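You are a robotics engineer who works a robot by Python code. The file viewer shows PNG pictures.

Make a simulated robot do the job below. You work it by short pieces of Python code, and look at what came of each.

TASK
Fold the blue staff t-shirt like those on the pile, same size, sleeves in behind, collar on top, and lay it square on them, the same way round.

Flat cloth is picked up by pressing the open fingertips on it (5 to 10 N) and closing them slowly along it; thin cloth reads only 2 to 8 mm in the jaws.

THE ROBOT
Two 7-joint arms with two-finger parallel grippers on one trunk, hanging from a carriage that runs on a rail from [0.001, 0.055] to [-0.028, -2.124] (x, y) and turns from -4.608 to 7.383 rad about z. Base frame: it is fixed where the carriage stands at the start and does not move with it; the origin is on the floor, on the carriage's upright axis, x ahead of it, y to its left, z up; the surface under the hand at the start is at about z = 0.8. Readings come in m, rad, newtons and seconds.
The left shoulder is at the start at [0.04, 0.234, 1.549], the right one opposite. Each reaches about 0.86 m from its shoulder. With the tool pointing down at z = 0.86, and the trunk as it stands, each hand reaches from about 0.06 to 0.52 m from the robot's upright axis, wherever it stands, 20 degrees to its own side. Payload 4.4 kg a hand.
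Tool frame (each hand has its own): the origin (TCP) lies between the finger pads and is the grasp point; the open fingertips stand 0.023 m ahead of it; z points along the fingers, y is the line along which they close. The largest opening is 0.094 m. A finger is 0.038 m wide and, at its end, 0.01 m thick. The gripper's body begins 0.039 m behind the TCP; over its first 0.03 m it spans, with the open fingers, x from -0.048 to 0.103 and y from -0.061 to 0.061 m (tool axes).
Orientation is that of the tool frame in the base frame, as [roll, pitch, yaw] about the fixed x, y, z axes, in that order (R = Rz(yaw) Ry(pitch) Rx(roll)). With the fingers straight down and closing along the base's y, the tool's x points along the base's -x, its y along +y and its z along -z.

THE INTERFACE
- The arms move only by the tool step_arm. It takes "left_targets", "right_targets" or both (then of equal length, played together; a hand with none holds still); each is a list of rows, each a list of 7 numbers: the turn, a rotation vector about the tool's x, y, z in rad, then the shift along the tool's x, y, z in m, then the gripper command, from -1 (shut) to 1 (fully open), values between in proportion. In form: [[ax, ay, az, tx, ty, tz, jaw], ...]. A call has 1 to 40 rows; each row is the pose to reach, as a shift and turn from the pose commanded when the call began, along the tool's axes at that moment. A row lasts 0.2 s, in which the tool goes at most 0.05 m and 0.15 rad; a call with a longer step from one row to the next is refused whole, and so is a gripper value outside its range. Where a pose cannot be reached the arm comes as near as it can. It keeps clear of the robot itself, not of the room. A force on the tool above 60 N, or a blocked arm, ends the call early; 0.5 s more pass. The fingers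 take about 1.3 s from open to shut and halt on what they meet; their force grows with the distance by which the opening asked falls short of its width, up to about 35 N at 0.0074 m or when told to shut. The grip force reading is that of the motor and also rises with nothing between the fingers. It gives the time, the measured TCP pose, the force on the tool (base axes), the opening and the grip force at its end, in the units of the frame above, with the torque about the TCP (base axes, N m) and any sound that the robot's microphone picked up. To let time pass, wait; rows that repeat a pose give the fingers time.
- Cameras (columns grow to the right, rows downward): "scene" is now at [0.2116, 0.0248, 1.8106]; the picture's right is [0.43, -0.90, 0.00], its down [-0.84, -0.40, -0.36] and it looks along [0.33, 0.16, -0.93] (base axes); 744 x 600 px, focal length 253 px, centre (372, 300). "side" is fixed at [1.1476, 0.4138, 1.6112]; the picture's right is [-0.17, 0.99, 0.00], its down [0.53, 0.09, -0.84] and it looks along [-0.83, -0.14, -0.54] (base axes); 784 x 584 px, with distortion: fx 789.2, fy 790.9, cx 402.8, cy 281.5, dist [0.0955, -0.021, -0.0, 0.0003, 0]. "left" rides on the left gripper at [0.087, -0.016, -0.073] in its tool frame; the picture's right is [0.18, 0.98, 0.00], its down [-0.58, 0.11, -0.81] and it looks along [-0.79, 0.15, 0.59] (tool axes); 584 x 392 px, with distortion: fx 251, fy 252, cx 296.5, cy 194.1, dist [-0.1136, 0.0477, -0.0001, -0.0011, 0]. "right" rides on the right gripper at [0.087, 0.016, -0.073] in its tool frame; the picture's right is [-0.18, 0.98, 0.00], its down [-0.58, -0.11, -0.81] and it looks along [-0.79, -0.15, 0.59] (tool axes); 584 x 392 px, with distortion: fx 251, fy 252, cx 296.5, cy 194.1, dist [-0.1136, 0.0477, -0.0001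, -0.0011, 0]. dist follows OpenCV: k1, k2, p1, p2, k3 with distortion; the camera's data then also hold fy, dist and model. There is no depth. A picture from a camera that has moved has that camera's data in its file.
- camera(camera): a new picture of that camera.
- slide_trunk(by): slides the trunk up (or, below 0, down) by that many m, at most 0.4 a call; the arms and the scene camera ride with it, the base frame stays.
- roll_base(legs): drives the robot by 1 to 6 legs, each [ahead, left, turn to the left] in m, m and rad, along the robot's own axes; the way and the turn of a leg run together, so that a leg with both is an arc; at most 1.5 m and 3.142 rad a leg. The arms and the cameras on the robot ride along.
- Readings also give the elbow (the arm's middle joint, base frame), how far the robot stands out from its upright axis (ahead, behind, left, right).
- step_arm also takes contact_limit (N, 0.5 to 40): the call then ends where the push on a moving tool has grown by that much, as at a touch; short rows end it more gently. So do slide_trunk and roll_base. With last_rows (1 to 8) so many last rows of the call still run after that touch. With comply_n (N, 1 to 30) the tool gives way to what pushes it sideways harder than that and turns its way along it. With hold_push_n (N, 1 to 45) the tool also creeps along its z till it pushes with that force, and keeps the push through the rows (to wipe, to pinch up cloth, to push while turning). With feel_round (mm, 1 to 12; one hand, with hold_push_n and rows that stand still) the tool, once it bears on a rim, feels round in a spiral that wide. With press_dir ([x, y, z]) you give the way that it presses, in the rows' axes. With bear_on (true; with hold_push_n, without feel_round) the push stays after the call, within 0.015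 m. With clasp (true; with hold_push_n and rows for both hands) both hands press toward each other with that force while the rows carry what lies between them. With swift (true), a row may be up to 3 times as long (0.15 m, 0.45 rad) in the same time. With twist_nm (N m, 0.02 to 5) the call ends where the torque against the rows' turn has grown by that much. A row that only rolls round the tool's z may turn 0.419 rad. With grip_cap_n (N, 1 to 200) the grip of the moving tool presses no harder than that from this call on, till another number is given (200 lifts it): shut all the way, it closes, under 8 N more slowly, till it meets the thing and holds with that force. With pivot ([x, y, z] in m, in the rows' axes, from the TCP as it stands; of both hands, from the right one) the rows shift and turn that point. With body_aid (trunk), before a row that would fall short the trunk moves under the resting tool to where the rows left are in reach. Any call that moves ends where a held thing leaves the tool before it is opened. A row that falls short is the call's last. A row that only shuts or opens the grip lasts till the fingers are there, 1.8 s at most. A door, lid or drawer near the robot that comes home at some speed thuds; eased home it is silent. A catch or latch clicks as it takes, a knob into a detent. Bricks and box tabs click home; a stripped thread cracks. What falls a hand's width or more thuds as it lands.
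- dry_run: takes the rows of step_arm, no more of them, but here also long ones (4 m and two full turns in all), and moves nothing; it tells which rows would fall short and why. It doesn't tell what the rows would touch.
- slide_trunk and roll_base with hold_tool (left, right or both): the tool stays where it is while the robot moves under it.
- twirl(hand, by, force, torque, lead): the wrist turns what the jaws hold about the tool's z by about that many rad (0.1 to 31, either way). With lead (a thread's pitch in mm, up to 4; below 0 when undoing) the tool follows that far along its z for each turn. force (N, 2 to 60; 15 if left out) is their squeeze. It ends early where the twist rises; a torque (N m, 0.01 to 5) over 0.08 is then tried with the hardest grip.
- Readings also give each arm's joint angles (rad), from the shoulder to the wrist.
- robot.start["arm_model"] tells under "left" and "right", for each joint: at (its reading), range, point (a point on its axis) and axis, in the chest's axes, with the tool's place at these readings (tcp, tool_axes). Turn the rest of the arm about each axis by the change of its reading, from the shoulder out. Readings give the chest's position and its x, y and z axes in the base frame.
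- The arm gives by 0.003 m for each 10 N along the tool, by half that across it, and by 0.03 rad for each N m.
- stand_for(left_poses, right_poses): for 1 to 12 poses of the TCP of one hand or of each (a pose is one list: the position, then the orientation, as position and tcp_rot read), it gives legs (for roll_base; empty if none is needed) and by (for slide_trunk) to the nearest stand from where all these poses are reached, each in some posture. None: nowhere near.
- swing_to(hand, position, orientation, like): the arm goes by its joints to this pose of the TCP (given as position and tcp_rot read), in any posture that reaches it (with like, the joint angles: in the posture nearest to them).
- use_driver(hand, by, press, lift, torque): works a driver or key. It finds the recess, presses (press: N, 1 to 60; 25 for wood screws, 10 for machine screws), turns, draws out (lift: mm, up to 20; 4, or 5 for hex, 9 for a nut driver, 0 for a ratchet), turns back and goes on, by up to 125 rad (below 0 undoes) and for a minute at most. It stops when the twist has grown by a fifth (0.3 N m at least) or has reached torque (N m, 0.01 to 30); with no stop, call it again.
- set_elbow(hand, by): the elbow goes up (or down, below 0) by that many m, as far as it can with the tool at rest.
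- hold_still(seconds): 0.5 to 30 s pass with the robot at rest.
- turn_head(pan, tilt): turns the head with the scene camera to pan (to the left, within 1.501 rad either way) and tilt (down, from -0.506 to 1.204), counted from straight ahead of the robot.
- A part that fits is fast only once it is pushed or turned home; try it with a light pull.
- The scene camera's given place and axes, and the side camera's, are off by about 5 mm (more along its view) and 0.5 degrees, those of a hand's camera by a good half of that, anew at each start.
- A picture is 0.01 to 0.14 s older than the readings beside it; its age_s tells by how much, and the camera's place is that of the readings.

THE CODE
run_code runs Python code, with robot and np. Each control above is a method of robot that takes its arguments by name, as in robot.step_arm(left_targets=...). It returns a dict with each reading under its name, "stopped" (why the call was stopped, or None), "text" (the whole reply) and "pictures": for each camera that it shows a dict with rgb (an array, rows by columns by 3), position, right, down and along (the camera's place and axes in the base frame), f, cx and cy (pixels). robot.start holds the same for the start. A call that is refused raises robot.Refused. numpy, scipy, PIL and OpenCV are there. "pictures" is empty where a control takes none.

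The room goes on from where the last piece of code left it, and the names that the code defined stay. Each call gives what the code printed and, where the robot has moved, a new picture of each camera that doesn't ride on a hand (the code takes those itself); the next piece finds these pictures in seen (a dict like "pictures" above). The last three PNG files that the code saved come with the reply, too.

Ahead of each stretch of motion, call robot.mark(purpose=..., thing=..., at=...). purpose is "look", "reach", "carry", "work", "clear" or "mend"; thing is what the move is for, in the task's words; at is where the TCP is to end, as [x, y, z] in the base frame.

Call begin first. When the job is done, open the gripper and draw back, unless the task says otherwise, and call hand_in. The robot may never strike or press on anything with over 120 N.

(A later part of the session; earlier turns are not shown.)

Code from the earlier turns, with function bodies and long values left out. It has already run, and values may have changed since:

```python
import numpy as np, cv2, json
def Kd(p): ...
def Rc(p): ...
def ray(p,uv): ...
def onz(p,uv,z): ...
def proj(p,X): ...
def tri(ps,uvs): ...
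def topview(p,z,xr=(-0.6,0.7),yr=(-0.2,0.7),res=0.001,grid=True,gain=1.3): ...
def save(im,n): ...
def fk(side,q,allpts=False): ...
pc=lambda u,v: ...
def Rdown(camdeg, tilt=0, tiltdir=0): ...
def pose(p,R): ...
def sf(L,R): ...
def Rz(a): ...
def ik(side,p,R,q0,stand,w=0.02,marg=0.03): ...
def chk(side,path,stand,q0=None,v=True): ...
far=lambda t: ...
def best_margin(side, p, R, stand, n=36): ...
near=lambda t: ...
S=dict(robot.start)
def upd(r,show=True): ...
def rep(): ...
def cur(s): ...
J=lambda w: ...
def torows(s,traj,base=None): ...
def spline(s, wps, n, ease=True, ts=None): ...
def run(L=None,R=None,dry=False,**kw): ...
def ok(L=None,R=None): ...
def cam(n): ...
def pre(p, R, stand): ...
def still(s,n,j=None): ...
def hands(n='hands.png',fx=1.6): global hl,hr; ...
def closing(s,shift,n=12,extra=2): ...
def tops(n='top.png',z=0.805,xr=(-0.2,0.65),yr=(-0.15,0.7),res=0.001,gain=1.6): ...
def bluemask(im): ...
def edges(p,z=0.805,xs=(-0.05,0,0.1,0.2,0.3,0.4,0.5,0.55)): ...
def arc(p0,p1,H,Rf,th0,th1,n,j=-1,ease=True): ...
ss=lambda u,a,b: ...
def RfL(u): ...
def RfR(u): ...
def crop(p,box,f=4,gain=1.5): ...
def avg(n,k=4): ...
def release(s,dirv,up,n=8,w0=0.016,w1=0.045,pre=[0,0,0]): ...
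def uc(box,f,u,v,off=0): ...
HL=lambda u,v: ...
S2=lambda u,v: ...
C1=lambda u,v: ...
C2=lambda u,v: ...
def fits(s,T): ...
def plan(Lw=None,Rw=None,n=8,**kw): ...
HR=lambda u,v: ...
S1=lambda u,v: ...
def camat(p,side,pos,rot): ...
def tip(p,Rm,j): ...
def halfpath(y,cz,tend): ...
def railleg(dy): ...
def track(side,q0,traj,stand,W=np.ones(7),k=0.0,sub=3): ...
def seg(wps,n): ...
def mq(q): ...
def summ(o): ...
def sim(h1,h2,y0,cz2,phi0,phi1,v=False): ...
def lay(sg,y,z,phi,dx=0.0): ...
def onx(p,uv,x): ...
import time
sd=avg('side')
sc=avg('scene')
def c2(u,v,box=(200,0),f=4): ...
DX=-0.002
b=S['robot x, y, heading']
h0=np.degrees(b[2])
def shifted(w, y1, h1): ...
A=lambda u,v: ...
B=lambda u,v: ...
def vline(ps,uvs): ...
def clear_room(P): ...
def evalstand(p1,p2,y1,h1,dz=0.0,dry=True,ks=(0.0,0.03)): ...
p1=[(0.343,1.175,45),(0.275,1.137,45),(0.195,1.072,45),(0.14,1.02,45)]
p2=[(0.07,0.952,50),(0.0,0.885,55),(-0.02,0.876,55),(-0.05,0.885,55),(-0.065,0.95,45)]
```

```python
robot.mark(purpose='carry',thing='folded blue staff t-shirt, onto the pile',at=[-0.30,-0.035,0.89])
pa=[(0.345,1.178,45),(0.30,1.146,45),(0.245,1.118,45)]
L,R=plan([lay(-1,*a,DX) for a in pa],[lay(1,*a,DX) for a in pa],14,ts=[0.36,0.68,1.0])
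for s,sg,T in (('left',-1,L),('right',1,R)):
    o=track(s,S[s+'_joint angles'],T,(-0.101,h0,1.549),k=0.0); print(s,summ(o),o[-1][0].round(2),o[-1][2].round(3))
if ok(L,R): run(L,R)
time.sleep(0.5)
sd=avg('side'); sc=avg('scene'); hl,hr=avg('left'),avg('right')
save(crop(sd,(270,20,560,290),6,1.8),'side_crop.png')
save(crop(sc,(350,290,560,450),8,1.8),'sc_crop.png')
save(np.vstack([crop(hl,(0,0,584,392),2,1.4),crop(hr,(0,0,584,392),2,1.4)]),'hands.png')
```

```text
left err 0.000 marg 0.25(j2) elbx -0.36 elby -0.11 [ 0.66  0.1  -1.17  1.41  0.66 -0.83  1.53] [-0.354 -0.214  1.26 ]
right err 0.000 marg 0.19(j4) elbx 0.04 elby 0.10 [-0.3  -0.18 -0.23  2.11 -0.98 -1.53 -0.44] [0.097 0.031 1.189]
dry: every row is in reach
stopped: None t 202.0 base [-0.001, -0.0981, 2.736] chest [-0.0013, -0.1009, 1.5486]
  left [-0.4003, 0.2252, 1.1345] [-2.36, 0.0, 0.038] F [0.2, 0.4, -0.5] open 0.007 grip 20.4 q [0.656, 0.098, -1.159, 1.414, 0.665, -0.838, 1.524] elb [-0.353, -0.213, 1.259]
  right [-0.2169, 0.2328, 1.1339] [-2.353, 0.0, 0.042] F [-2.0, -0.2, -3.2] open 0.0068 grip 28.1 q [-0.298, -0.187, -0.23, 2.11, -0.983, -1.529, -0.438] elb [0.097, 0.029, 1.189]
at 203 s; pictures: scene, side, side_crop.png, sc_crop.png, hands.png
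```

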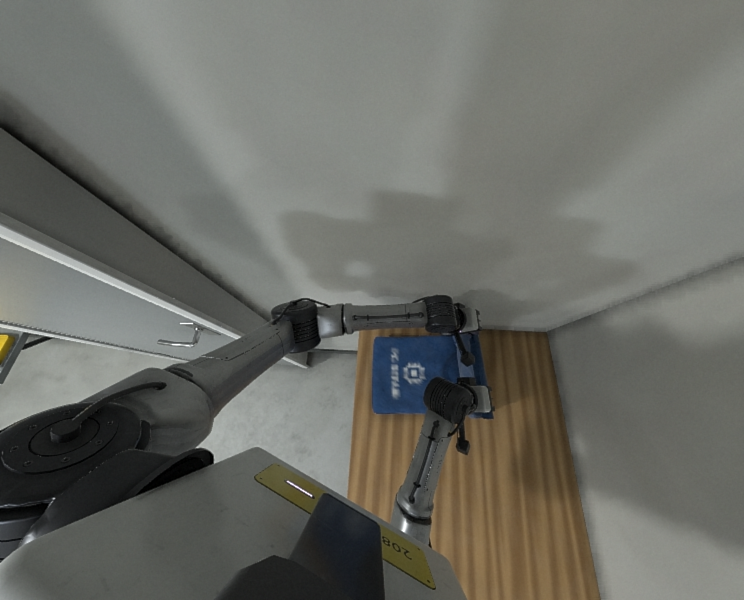

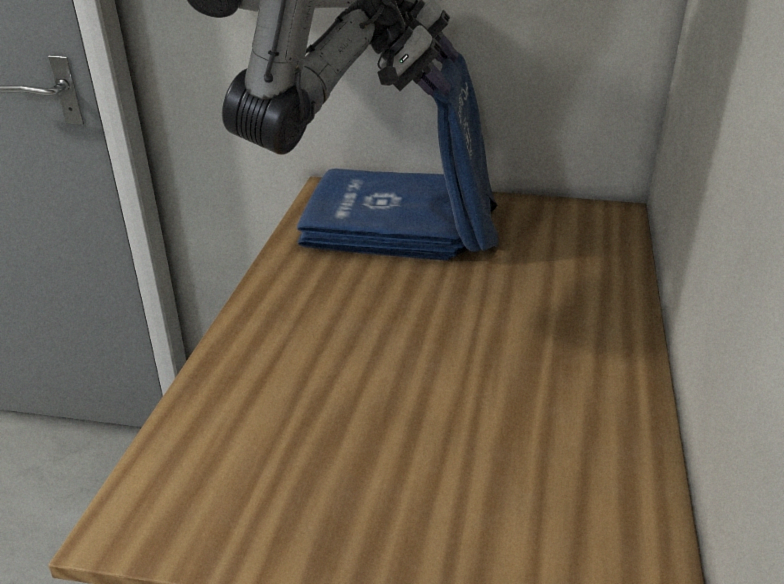

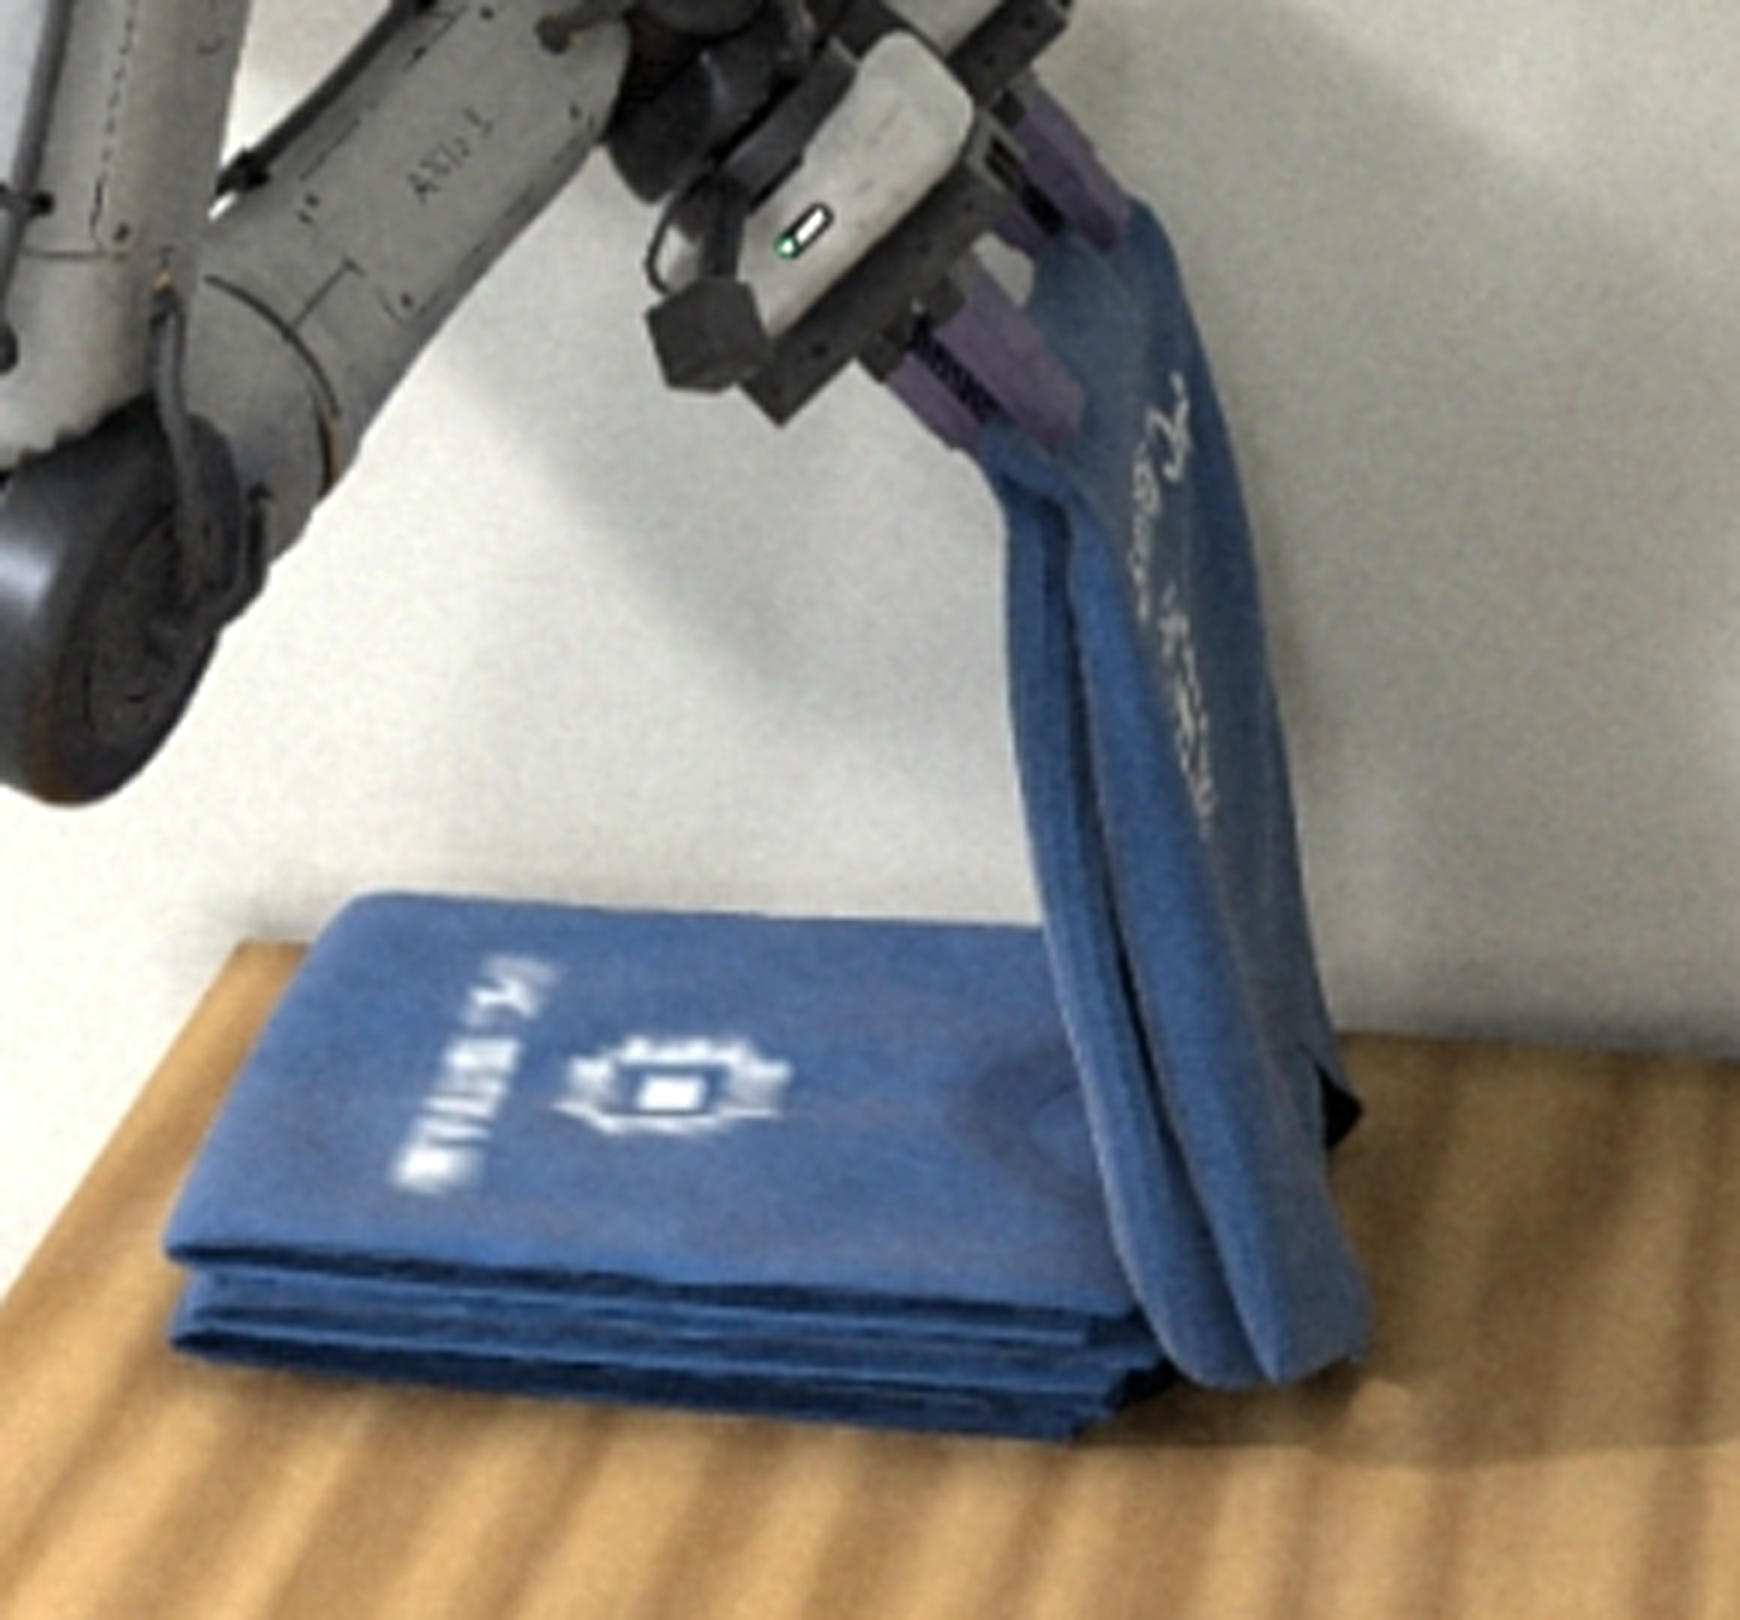

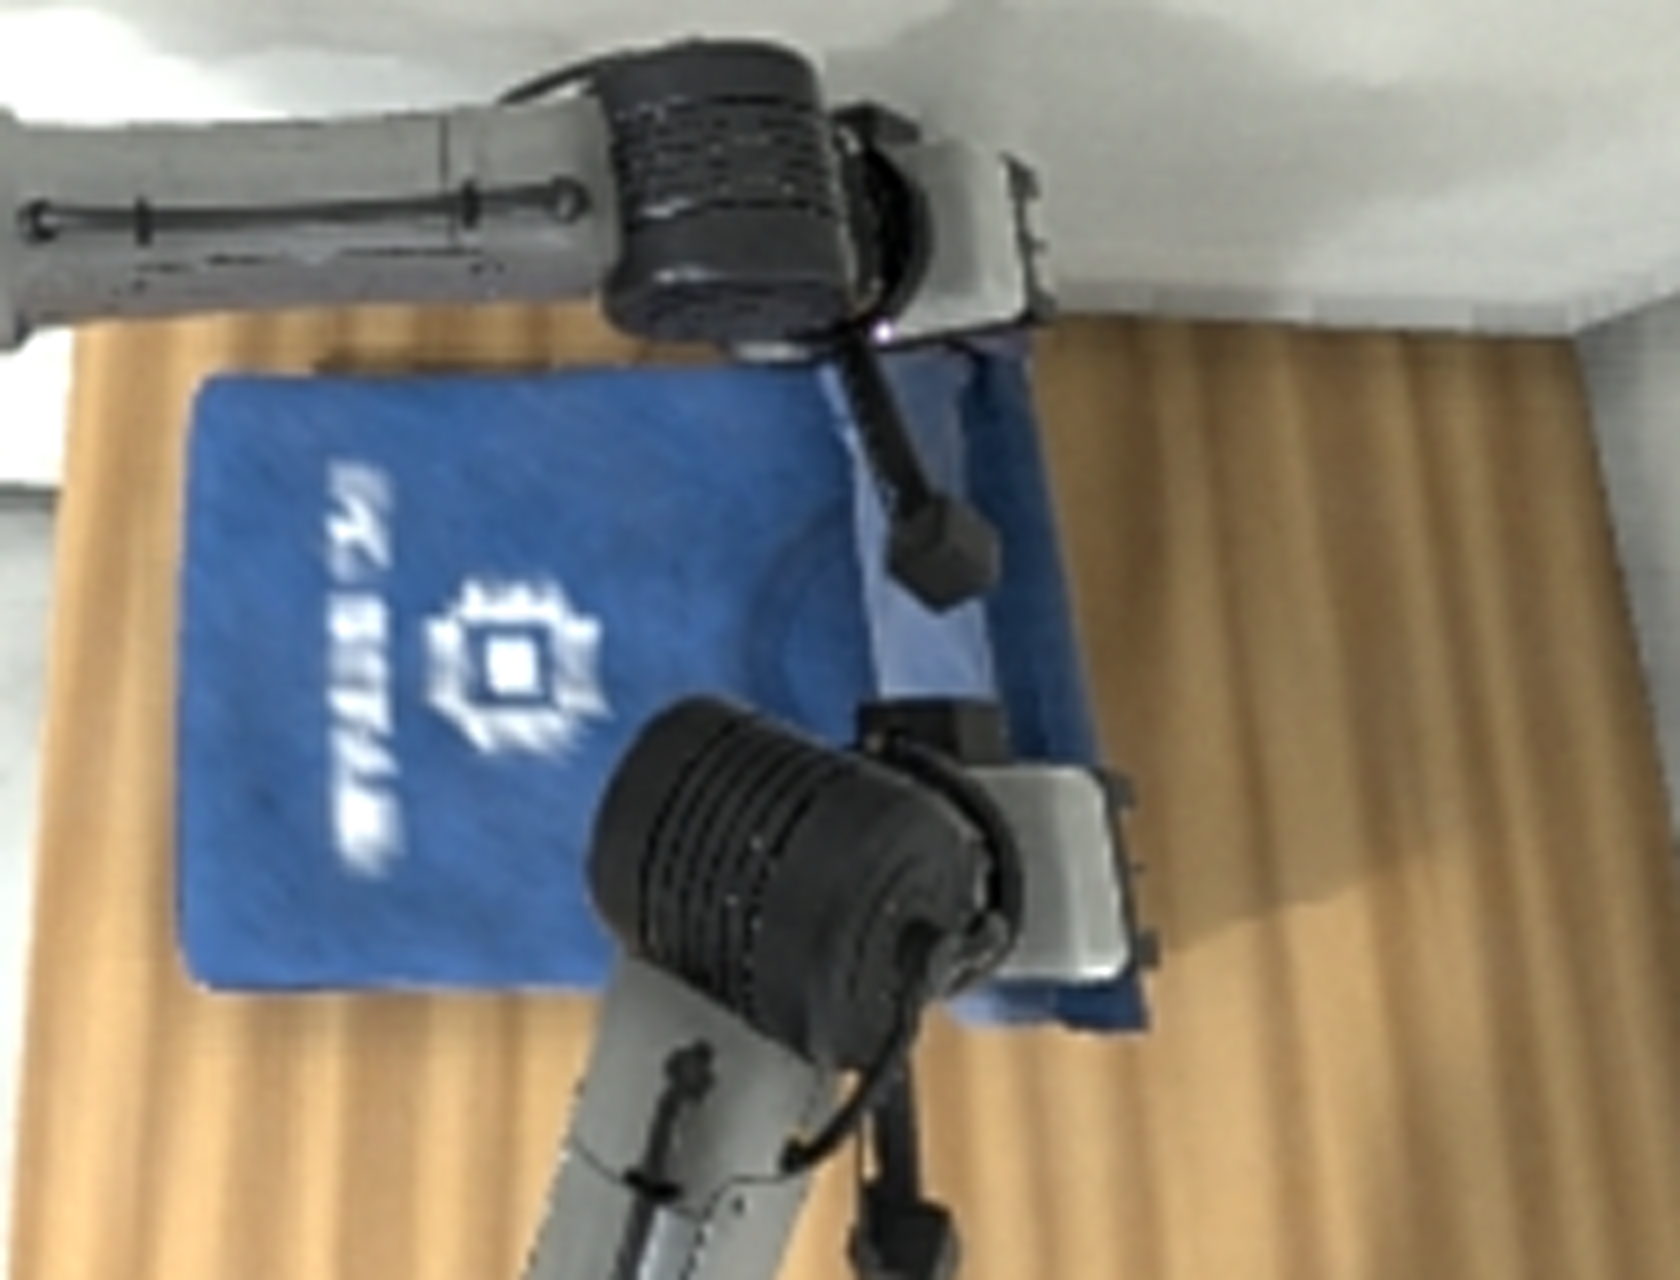

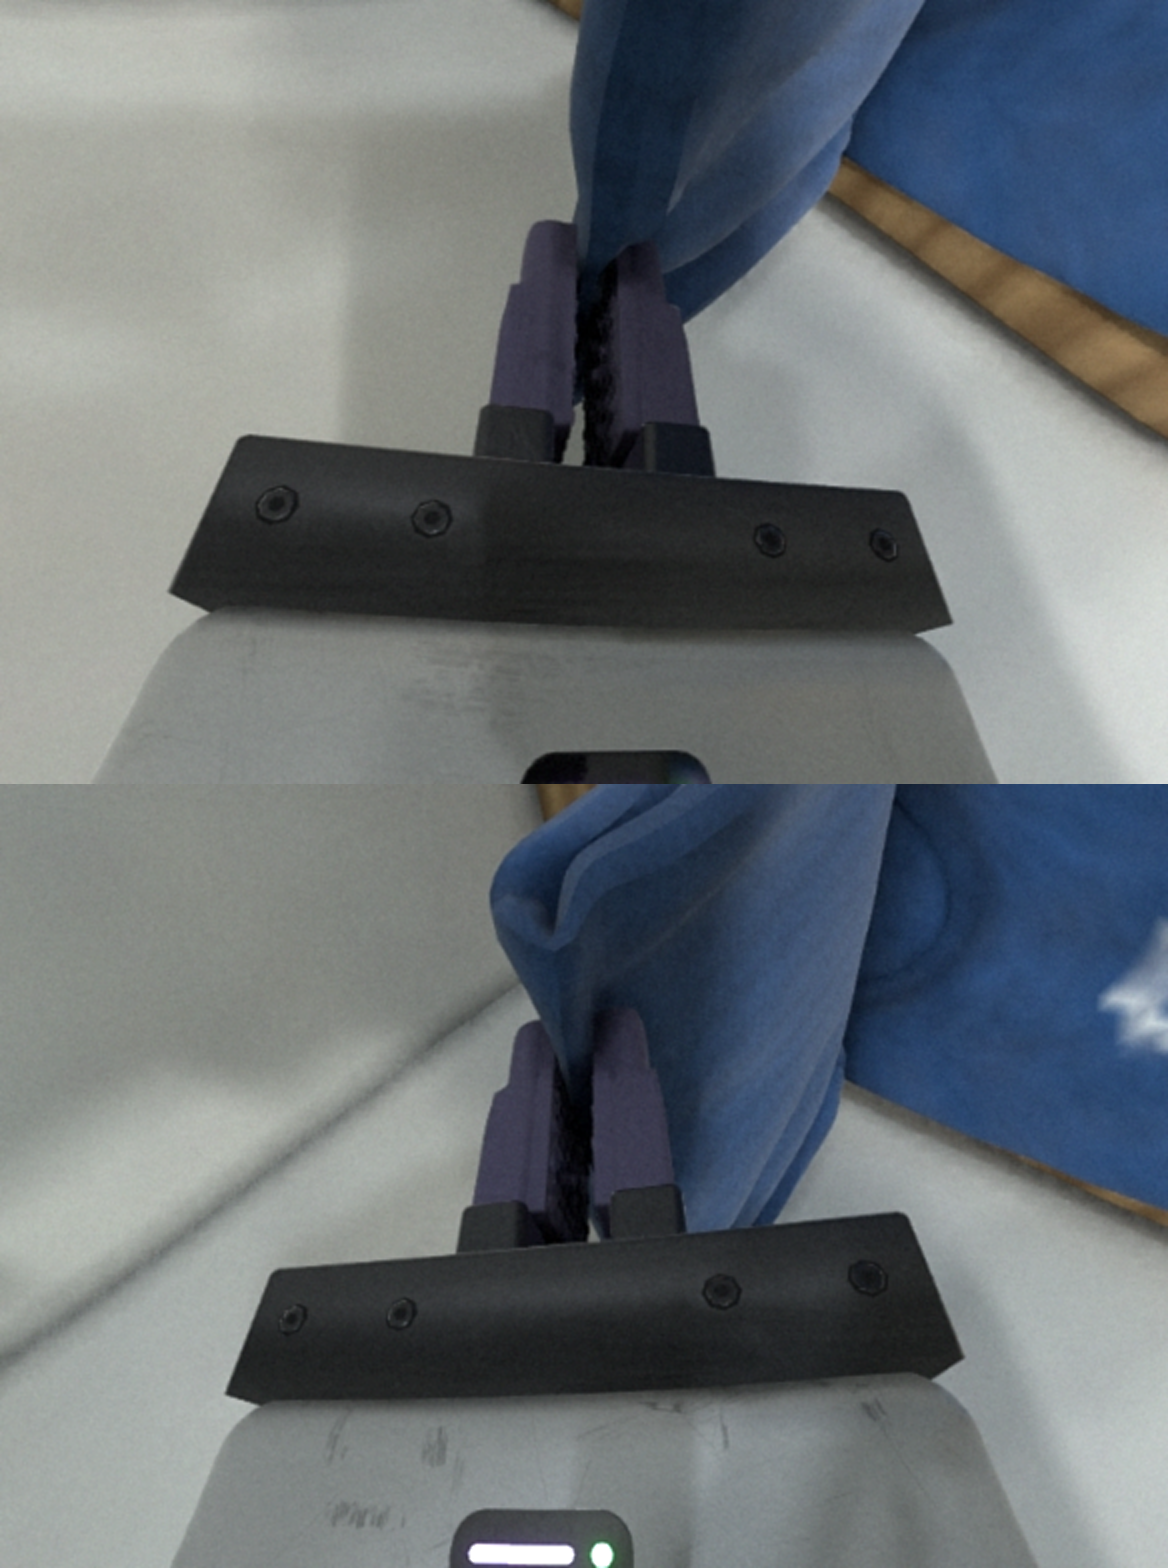

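```python
p1=[(0.175,1.072,45),(0.115,1.012,45)]
p2=[(0.055,0.95,50),(0.0,0.888,55),(-0.025,0.876,55),(-0.055,0.885,55),(-0.06,0.94,45)]
for y1,h1 in ((-0.21,170),(-0.225,170),(-0.24,170),(-0.2,174),(-0.215,174),(-0.23,174),(-0.19,178),(-0.205,178)):
    evalstand(p1,p2,y1,h1,ks=(0.0,))
print({k:v for k,v in S.items() if 'stand' in k or 'out' in k})
```

```text
-0.21 170 0.0  | l e0.000 m0.24 q4min0.54 clr 0.082 | r e0.000 m0.05 q4min1.06
      every row is in reach
-0.225 170 0.0  | l e0.000 m0.19 q4min0.44 clr 0.086 | r e0.000 m0.07 q4min1.09
      every row is in reach
-0.24 170 0.0  | l e0.001 m0.12 q4min0.18 clr 0.095 | r e0.000 m0.08 q4min1.12
      left hand would fall short: row 19 (row 19: the arm would meet the robot's body; short by 0.011 m and 0.0 rad; another posture of 
-0.2 174 0.0  | l e0.000 m0.20 q4min0.45 clr 0.101 | r e0.000 m0.04 q4min1.07
      every row is in reach
-0.215 174 0.0  | l e0.000 m0.14 q4min0.27 clr 0.105 | r e0.000 m0.05 q4min1.10
      every row is in reach
-0.23 174 0.0  | l e0.012 m0.08 q4min0.24 clr 0.181 | r e0.000 m0.07 q4min1.13
      left hand would fall short: row 17, 18, 19, 20, 21 (row 17: the arm would meet the robot's body; short by 0.021 m and 0.017 rad; a
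-0.19 178 0.0  | l e0.000 m0.16 q4min0.29 clr 0.121 | r e0.000 m0.02 q4min1.07
      every row is in reach
-0.205 178 0.0  | l e0.008 m0.08 q4min0.22 clr 0.195 | r e0.000 m0.04 q4min1.11
      left hand would fall short: row 17, 18, 19, 20, 21 (row 17: the arm would meet the robot's body; short by 0.011 m and 0.017 rad; a
{'stands out': [0.53, 0.11, 0.32, 0.3], "left joints allow a turn about the tool's z of": [6.283, -1.571], "right joints allow a turn about the tool's z of": [0.0, -2.967]}
at 203 s; pictures: scene, side
```

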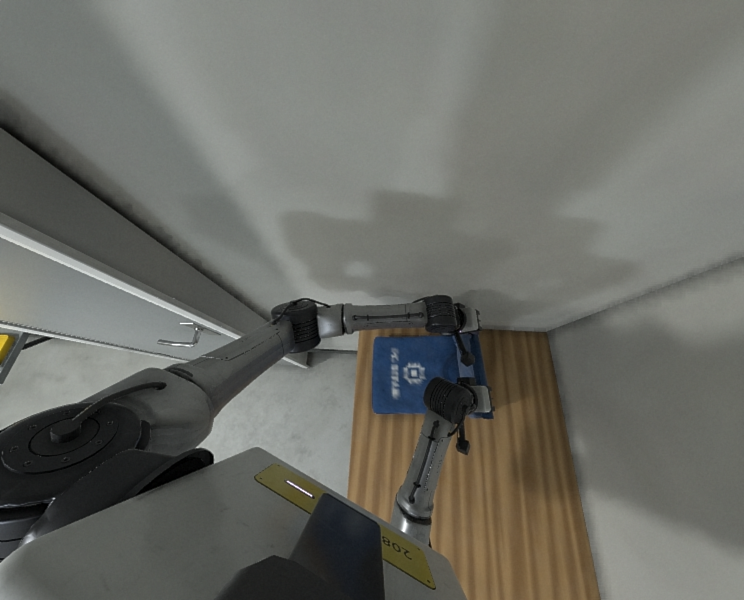

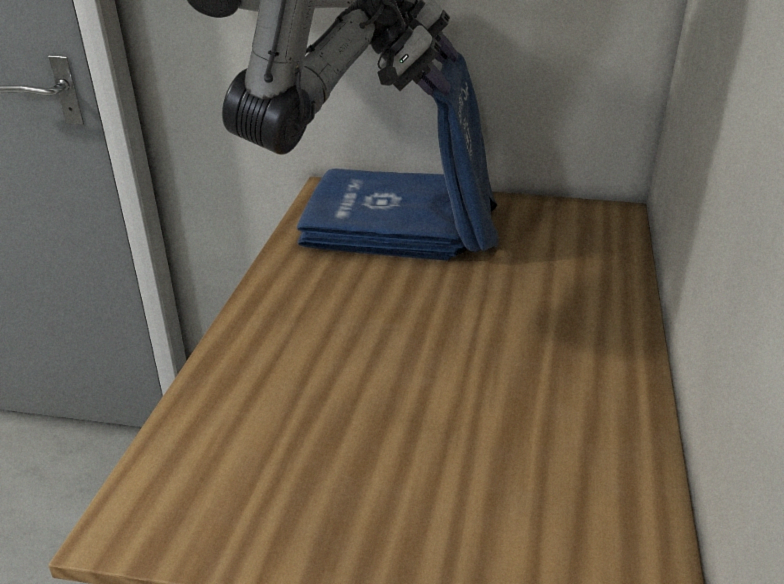

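```python
L,R=plan([lay(-1,*a,DX) for a in p1],[lay(1,*a,DX) for a in p1],9)
if ok(L,R):
    run(L,R)
    b=S['robot x, y, heading']; dth=np.radians(174)-b[2]; dy=-0.203-S['chest position'][1]
    v=Rz(b[2]+dth/2).T@np.array([0.0133*dy,dy,0])
    r=robot.roll_base(legs=[[float(v[0]),float(v[1]),float(dth)]],hold_tool='both'); upd(r)
time.sleep(0.3)
sd=avg('side'); sc=avg('scene'); hl,hr=avg('left'),avg('right')
save(crop(sd,(260,60,550,290),6,1.8),'side_crop.png')
xr=(-0.52,-0.1); yr=(-0.12,0.42)
save(np.hstack([topview(sc,0.865,xr,yr,0.0006,gain=1.7),topview(sd,0.865,xr,yr,0.0006,gain=1.7)]),'top.png')
```

```text
dry: every row is in reach
stopped: None t 205.0 base [-0.001, -0.0981, 2.736] chest [-0.0012, -0.1009, 1.549]
  left [-0.3932, 0.0951, 1.0274] [-2.351, 0.0, 0.045] F [-0.5, -0.9, 1.5] open 0.007 grip 21.4 q [0.461, 0.36, -1.196, 1.492, 0.684, -0.586, 1.412] elb [-0.329, -0.329, 1.231]
  right [-0.2117, 0.1026, 1.0288] [-2.36, 0.002, 0.047] F [-1.5, -1.0, -1.6] open 0.0068 grip 28.0 q [-0.333, -0.143, -0.543, 1.733, -1.07, -1.564, 0.075] elb [0.115, 0.029, 1.192]
stopped: None t 208.4 base [-0.0016, -0.2046, 3.039] chest [-0.002, -0.2015, 1.5485]
  left [-0.3925, 0.0961, 1.0275] [-2.354, -0.004, 0.051] F [-0.2, -1.5, -0.3] open 0.007 grip 21.2 q [0.642, -0.209, -1.391, 0.869, 1.014, -0.532, 1.044] elb [-0.274, -0.3, 1.264]
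  right [-0.2108, 0.104, 1.0291] [-2.361, 0.002, 0.049] F [-0.7, -1.8, -3.7] open 0.0068 grip 28.0 q [-0.443, 0.03, -0.213, 1.944, -0.845, -1.562, 0.089] elb [0.115, 0.026, 1.197]
at 209 s; pictures: scene, side, side_crop.png, top.png
```

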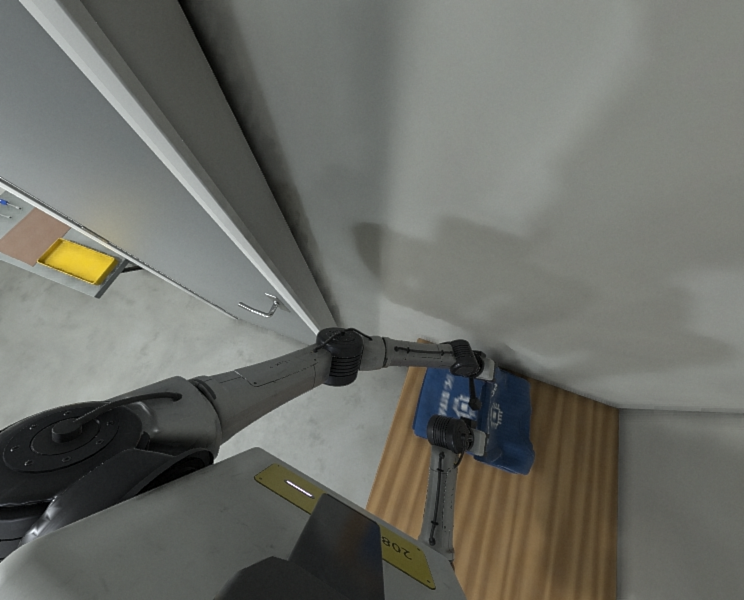

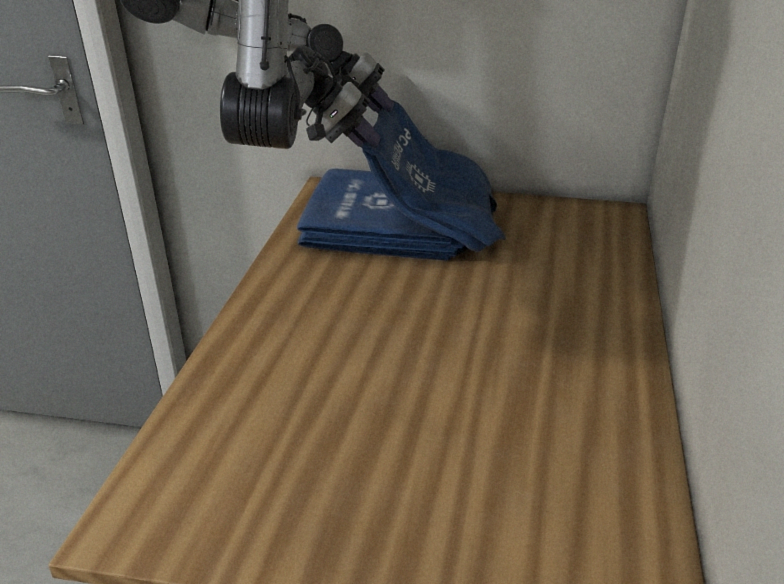

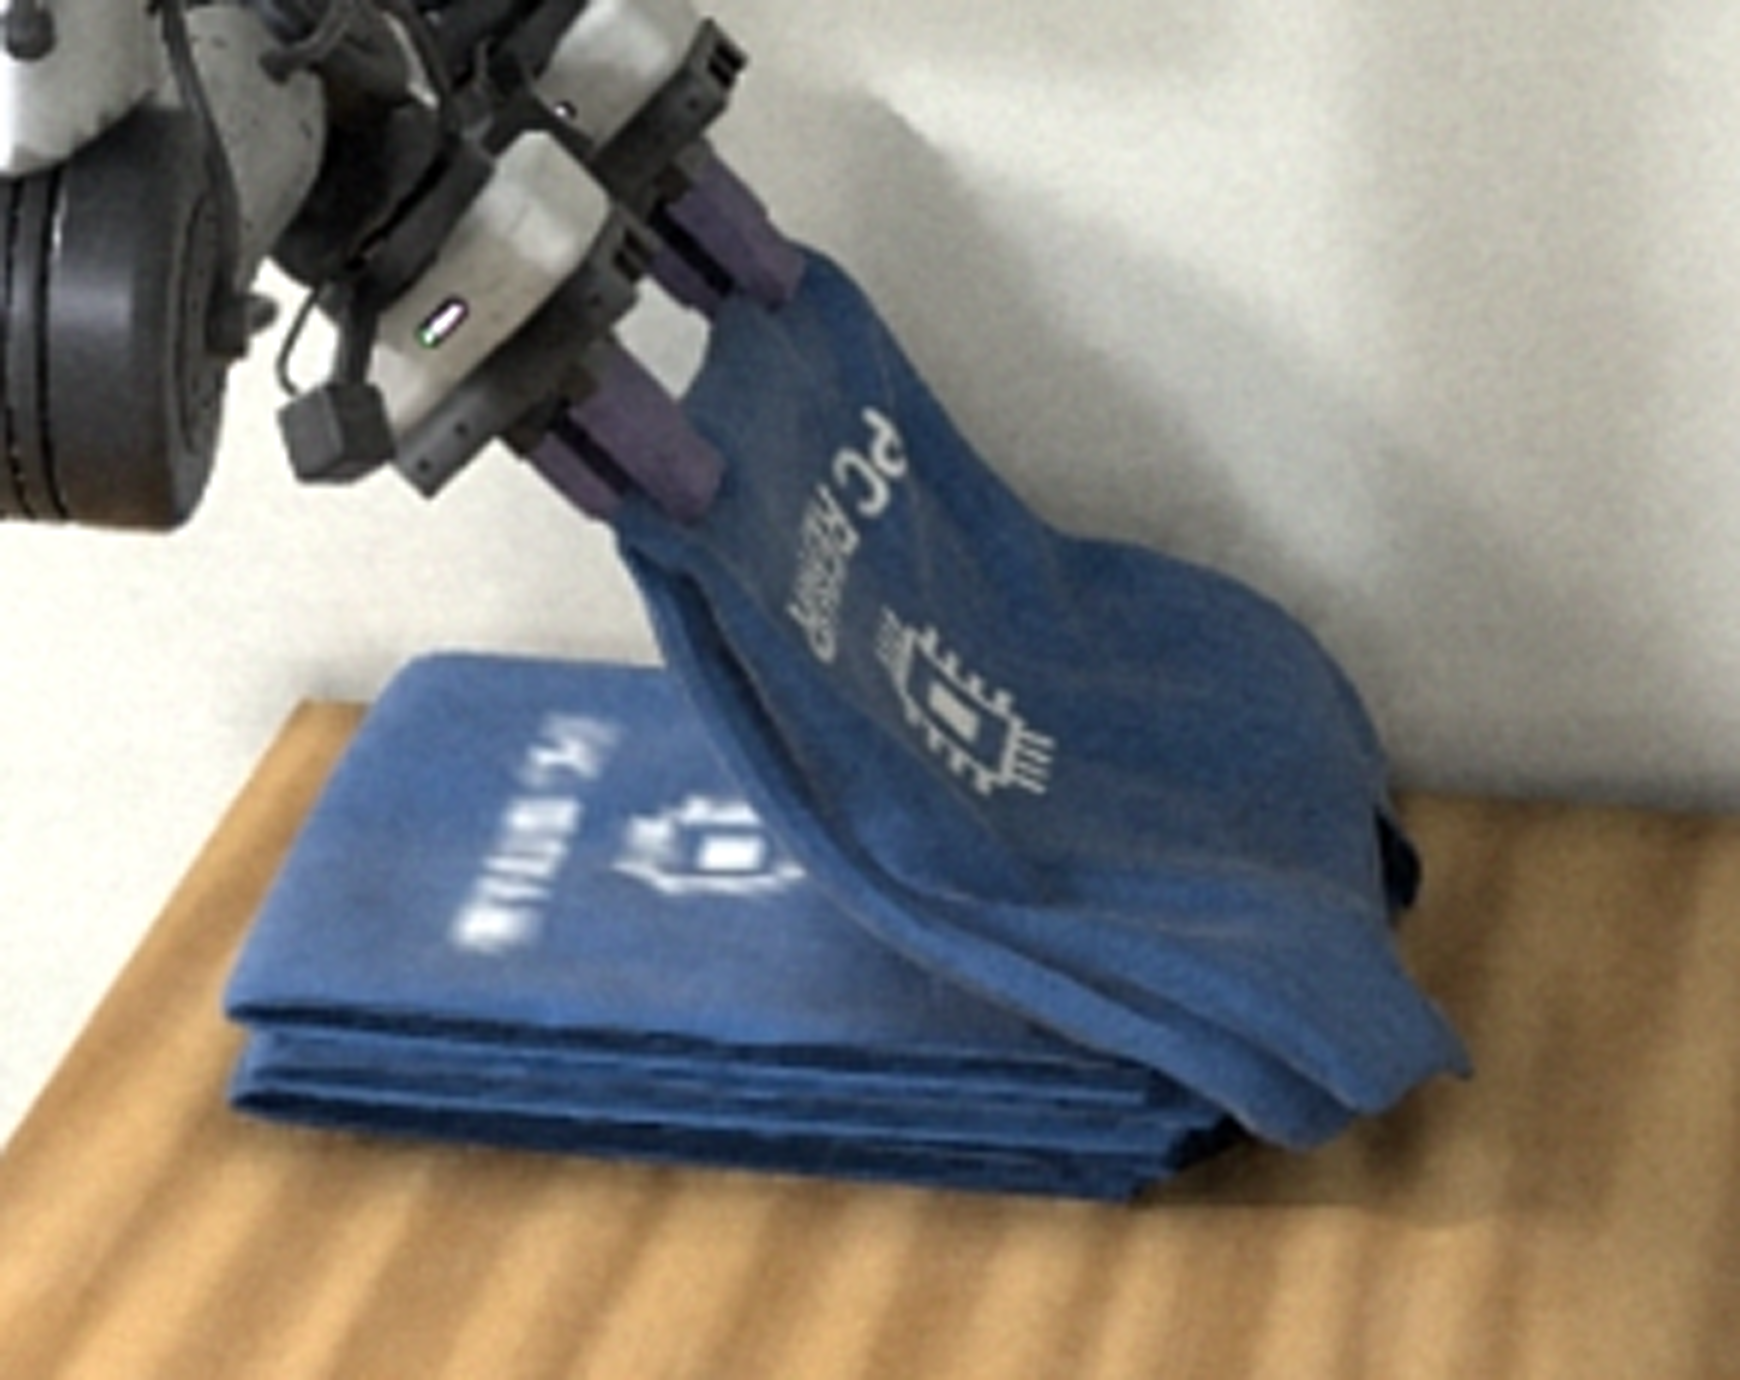

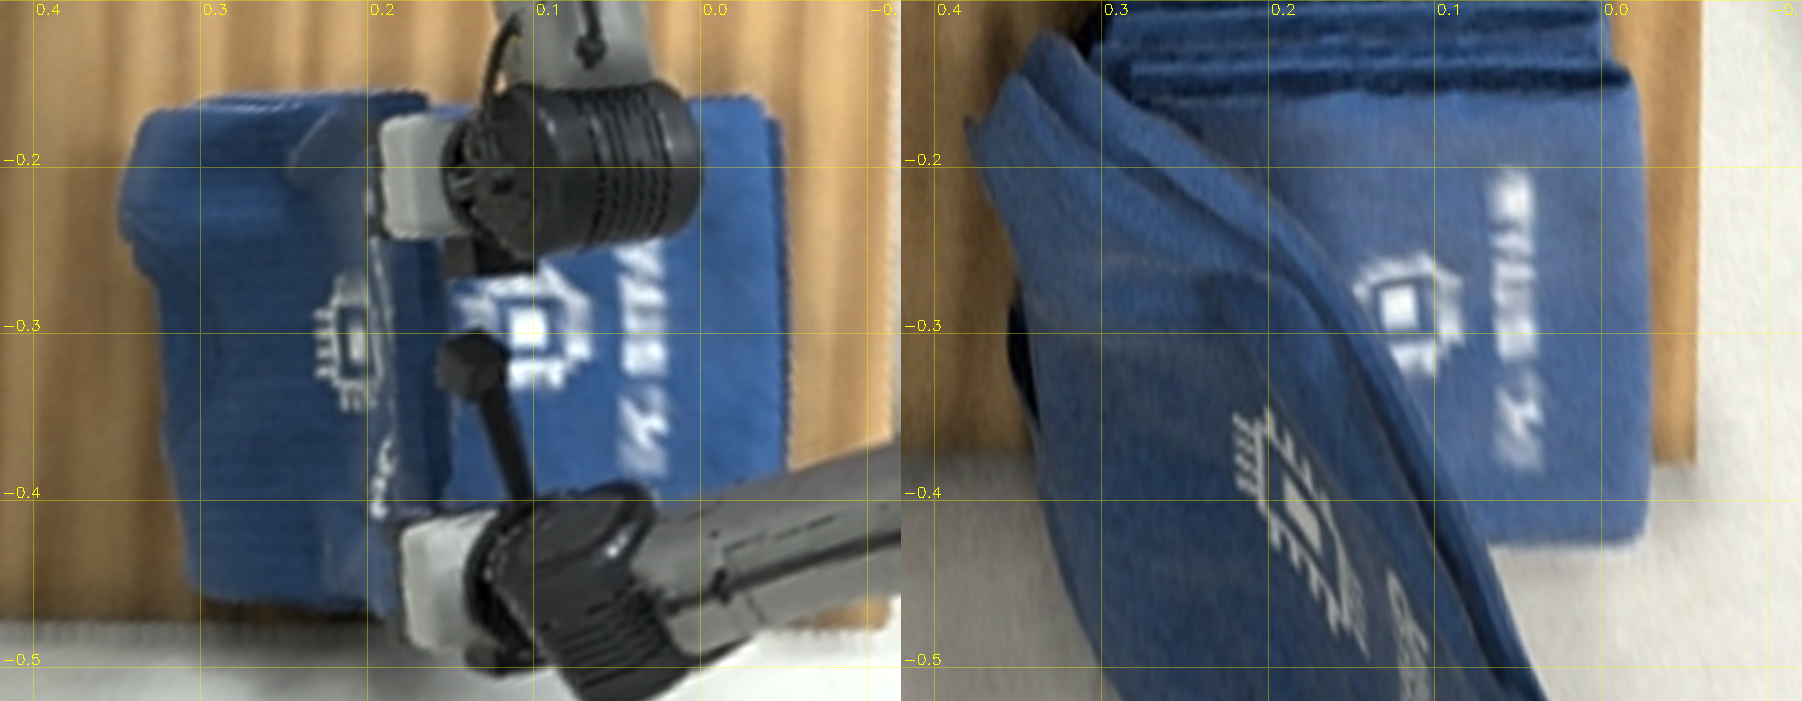

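```python
pb=[(0.045,0.972,49),(0.005,0.918,53),(-0.008,0.888,55)]
L,R=plan([lay(-1,*a,DX) for a in pb],[lay(1,*a,DX) for a in pb],12,ts=[0.42,0.78,1.0])
def stand(): 
    return (S['chest position'][1],np.degrees(S['robot x, y, heading'][2]),S['chest position'][2])
for s,T in (('left',L),('right',R)):
    o=track(s,S[s+'_joint angles'],T,stand()); print(s,summ(o),o[-1][0].round(2),o[-1][2].round(3),'clr %.3f'%clear_room([e for *_,e in o]))
if ok(L,R): run(L,R)
time.sleep(0.3)
def look(z=0.865):
    global sd,sc,hl,hr
    sd=avg('side'); sc=avg('scene'); hl,hr=avg('left'),avg('right')
    save(crop(sd,(240,90,530,290),6,1.8),'side_crop.png')
    save(np.hstack([topview(sc,z,xr,yr,0.0006,gain=1.7),topview(sd,z,xr,yr,0.0006,gain=1.7)]),'top.png')
    save(np.vstack([crop(hl,(0,0,584,392),2,1.4),crop(hr,(0,0,584,392),2,1.4)]),'hands.png')
look()
```

```text
left err 0.000 marg 0.22(j2) elbx -0.27 elby -0.31 [ 0.42 -0.13 -1.04  0.53  1.87 -0.52 -0.31] [-0.223 -0.337  1.22 ] clr 0.142
right err 0.000 marg 0.23(j2) elbx 0.04 elby 0.02 [-0.26 -0.17 -0.38  1.2  -1.18 -1.51  0.63] [ 0.04  -0.047  1.187] clr 0.532
dry: every row is in reach
stopped: None t 211.6 base [-0.0016, -0.2047, 3.039] chest [-0.0022, -0.2016, 1.5485]
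  left [-0.3893, -0.0309, 0.9012] [-2.182, 0.002, 0.044] F [0.3, -1.1, 0.9] open 0.0068 grip 20.6 q [0.414, -0.138, -0.997, 0.529, 1.822, -0.532, -0.309] elb [-0.221, -0.336, 1.219]
  right [-0.2063, -0.0231, 0.9017] [-2.183, 0.003, 0.045] F [-2.6, -1.5, -4.0] open 0.0068 grip 27.8 q [-0.265, -0.18, -0.374, 1.201, -1.19, -1.504, 0.623] elb [0.042, -0.049, 1.187]
at 212 s; pictures: scene, side, side_crop.png, top.png, hands.png
```

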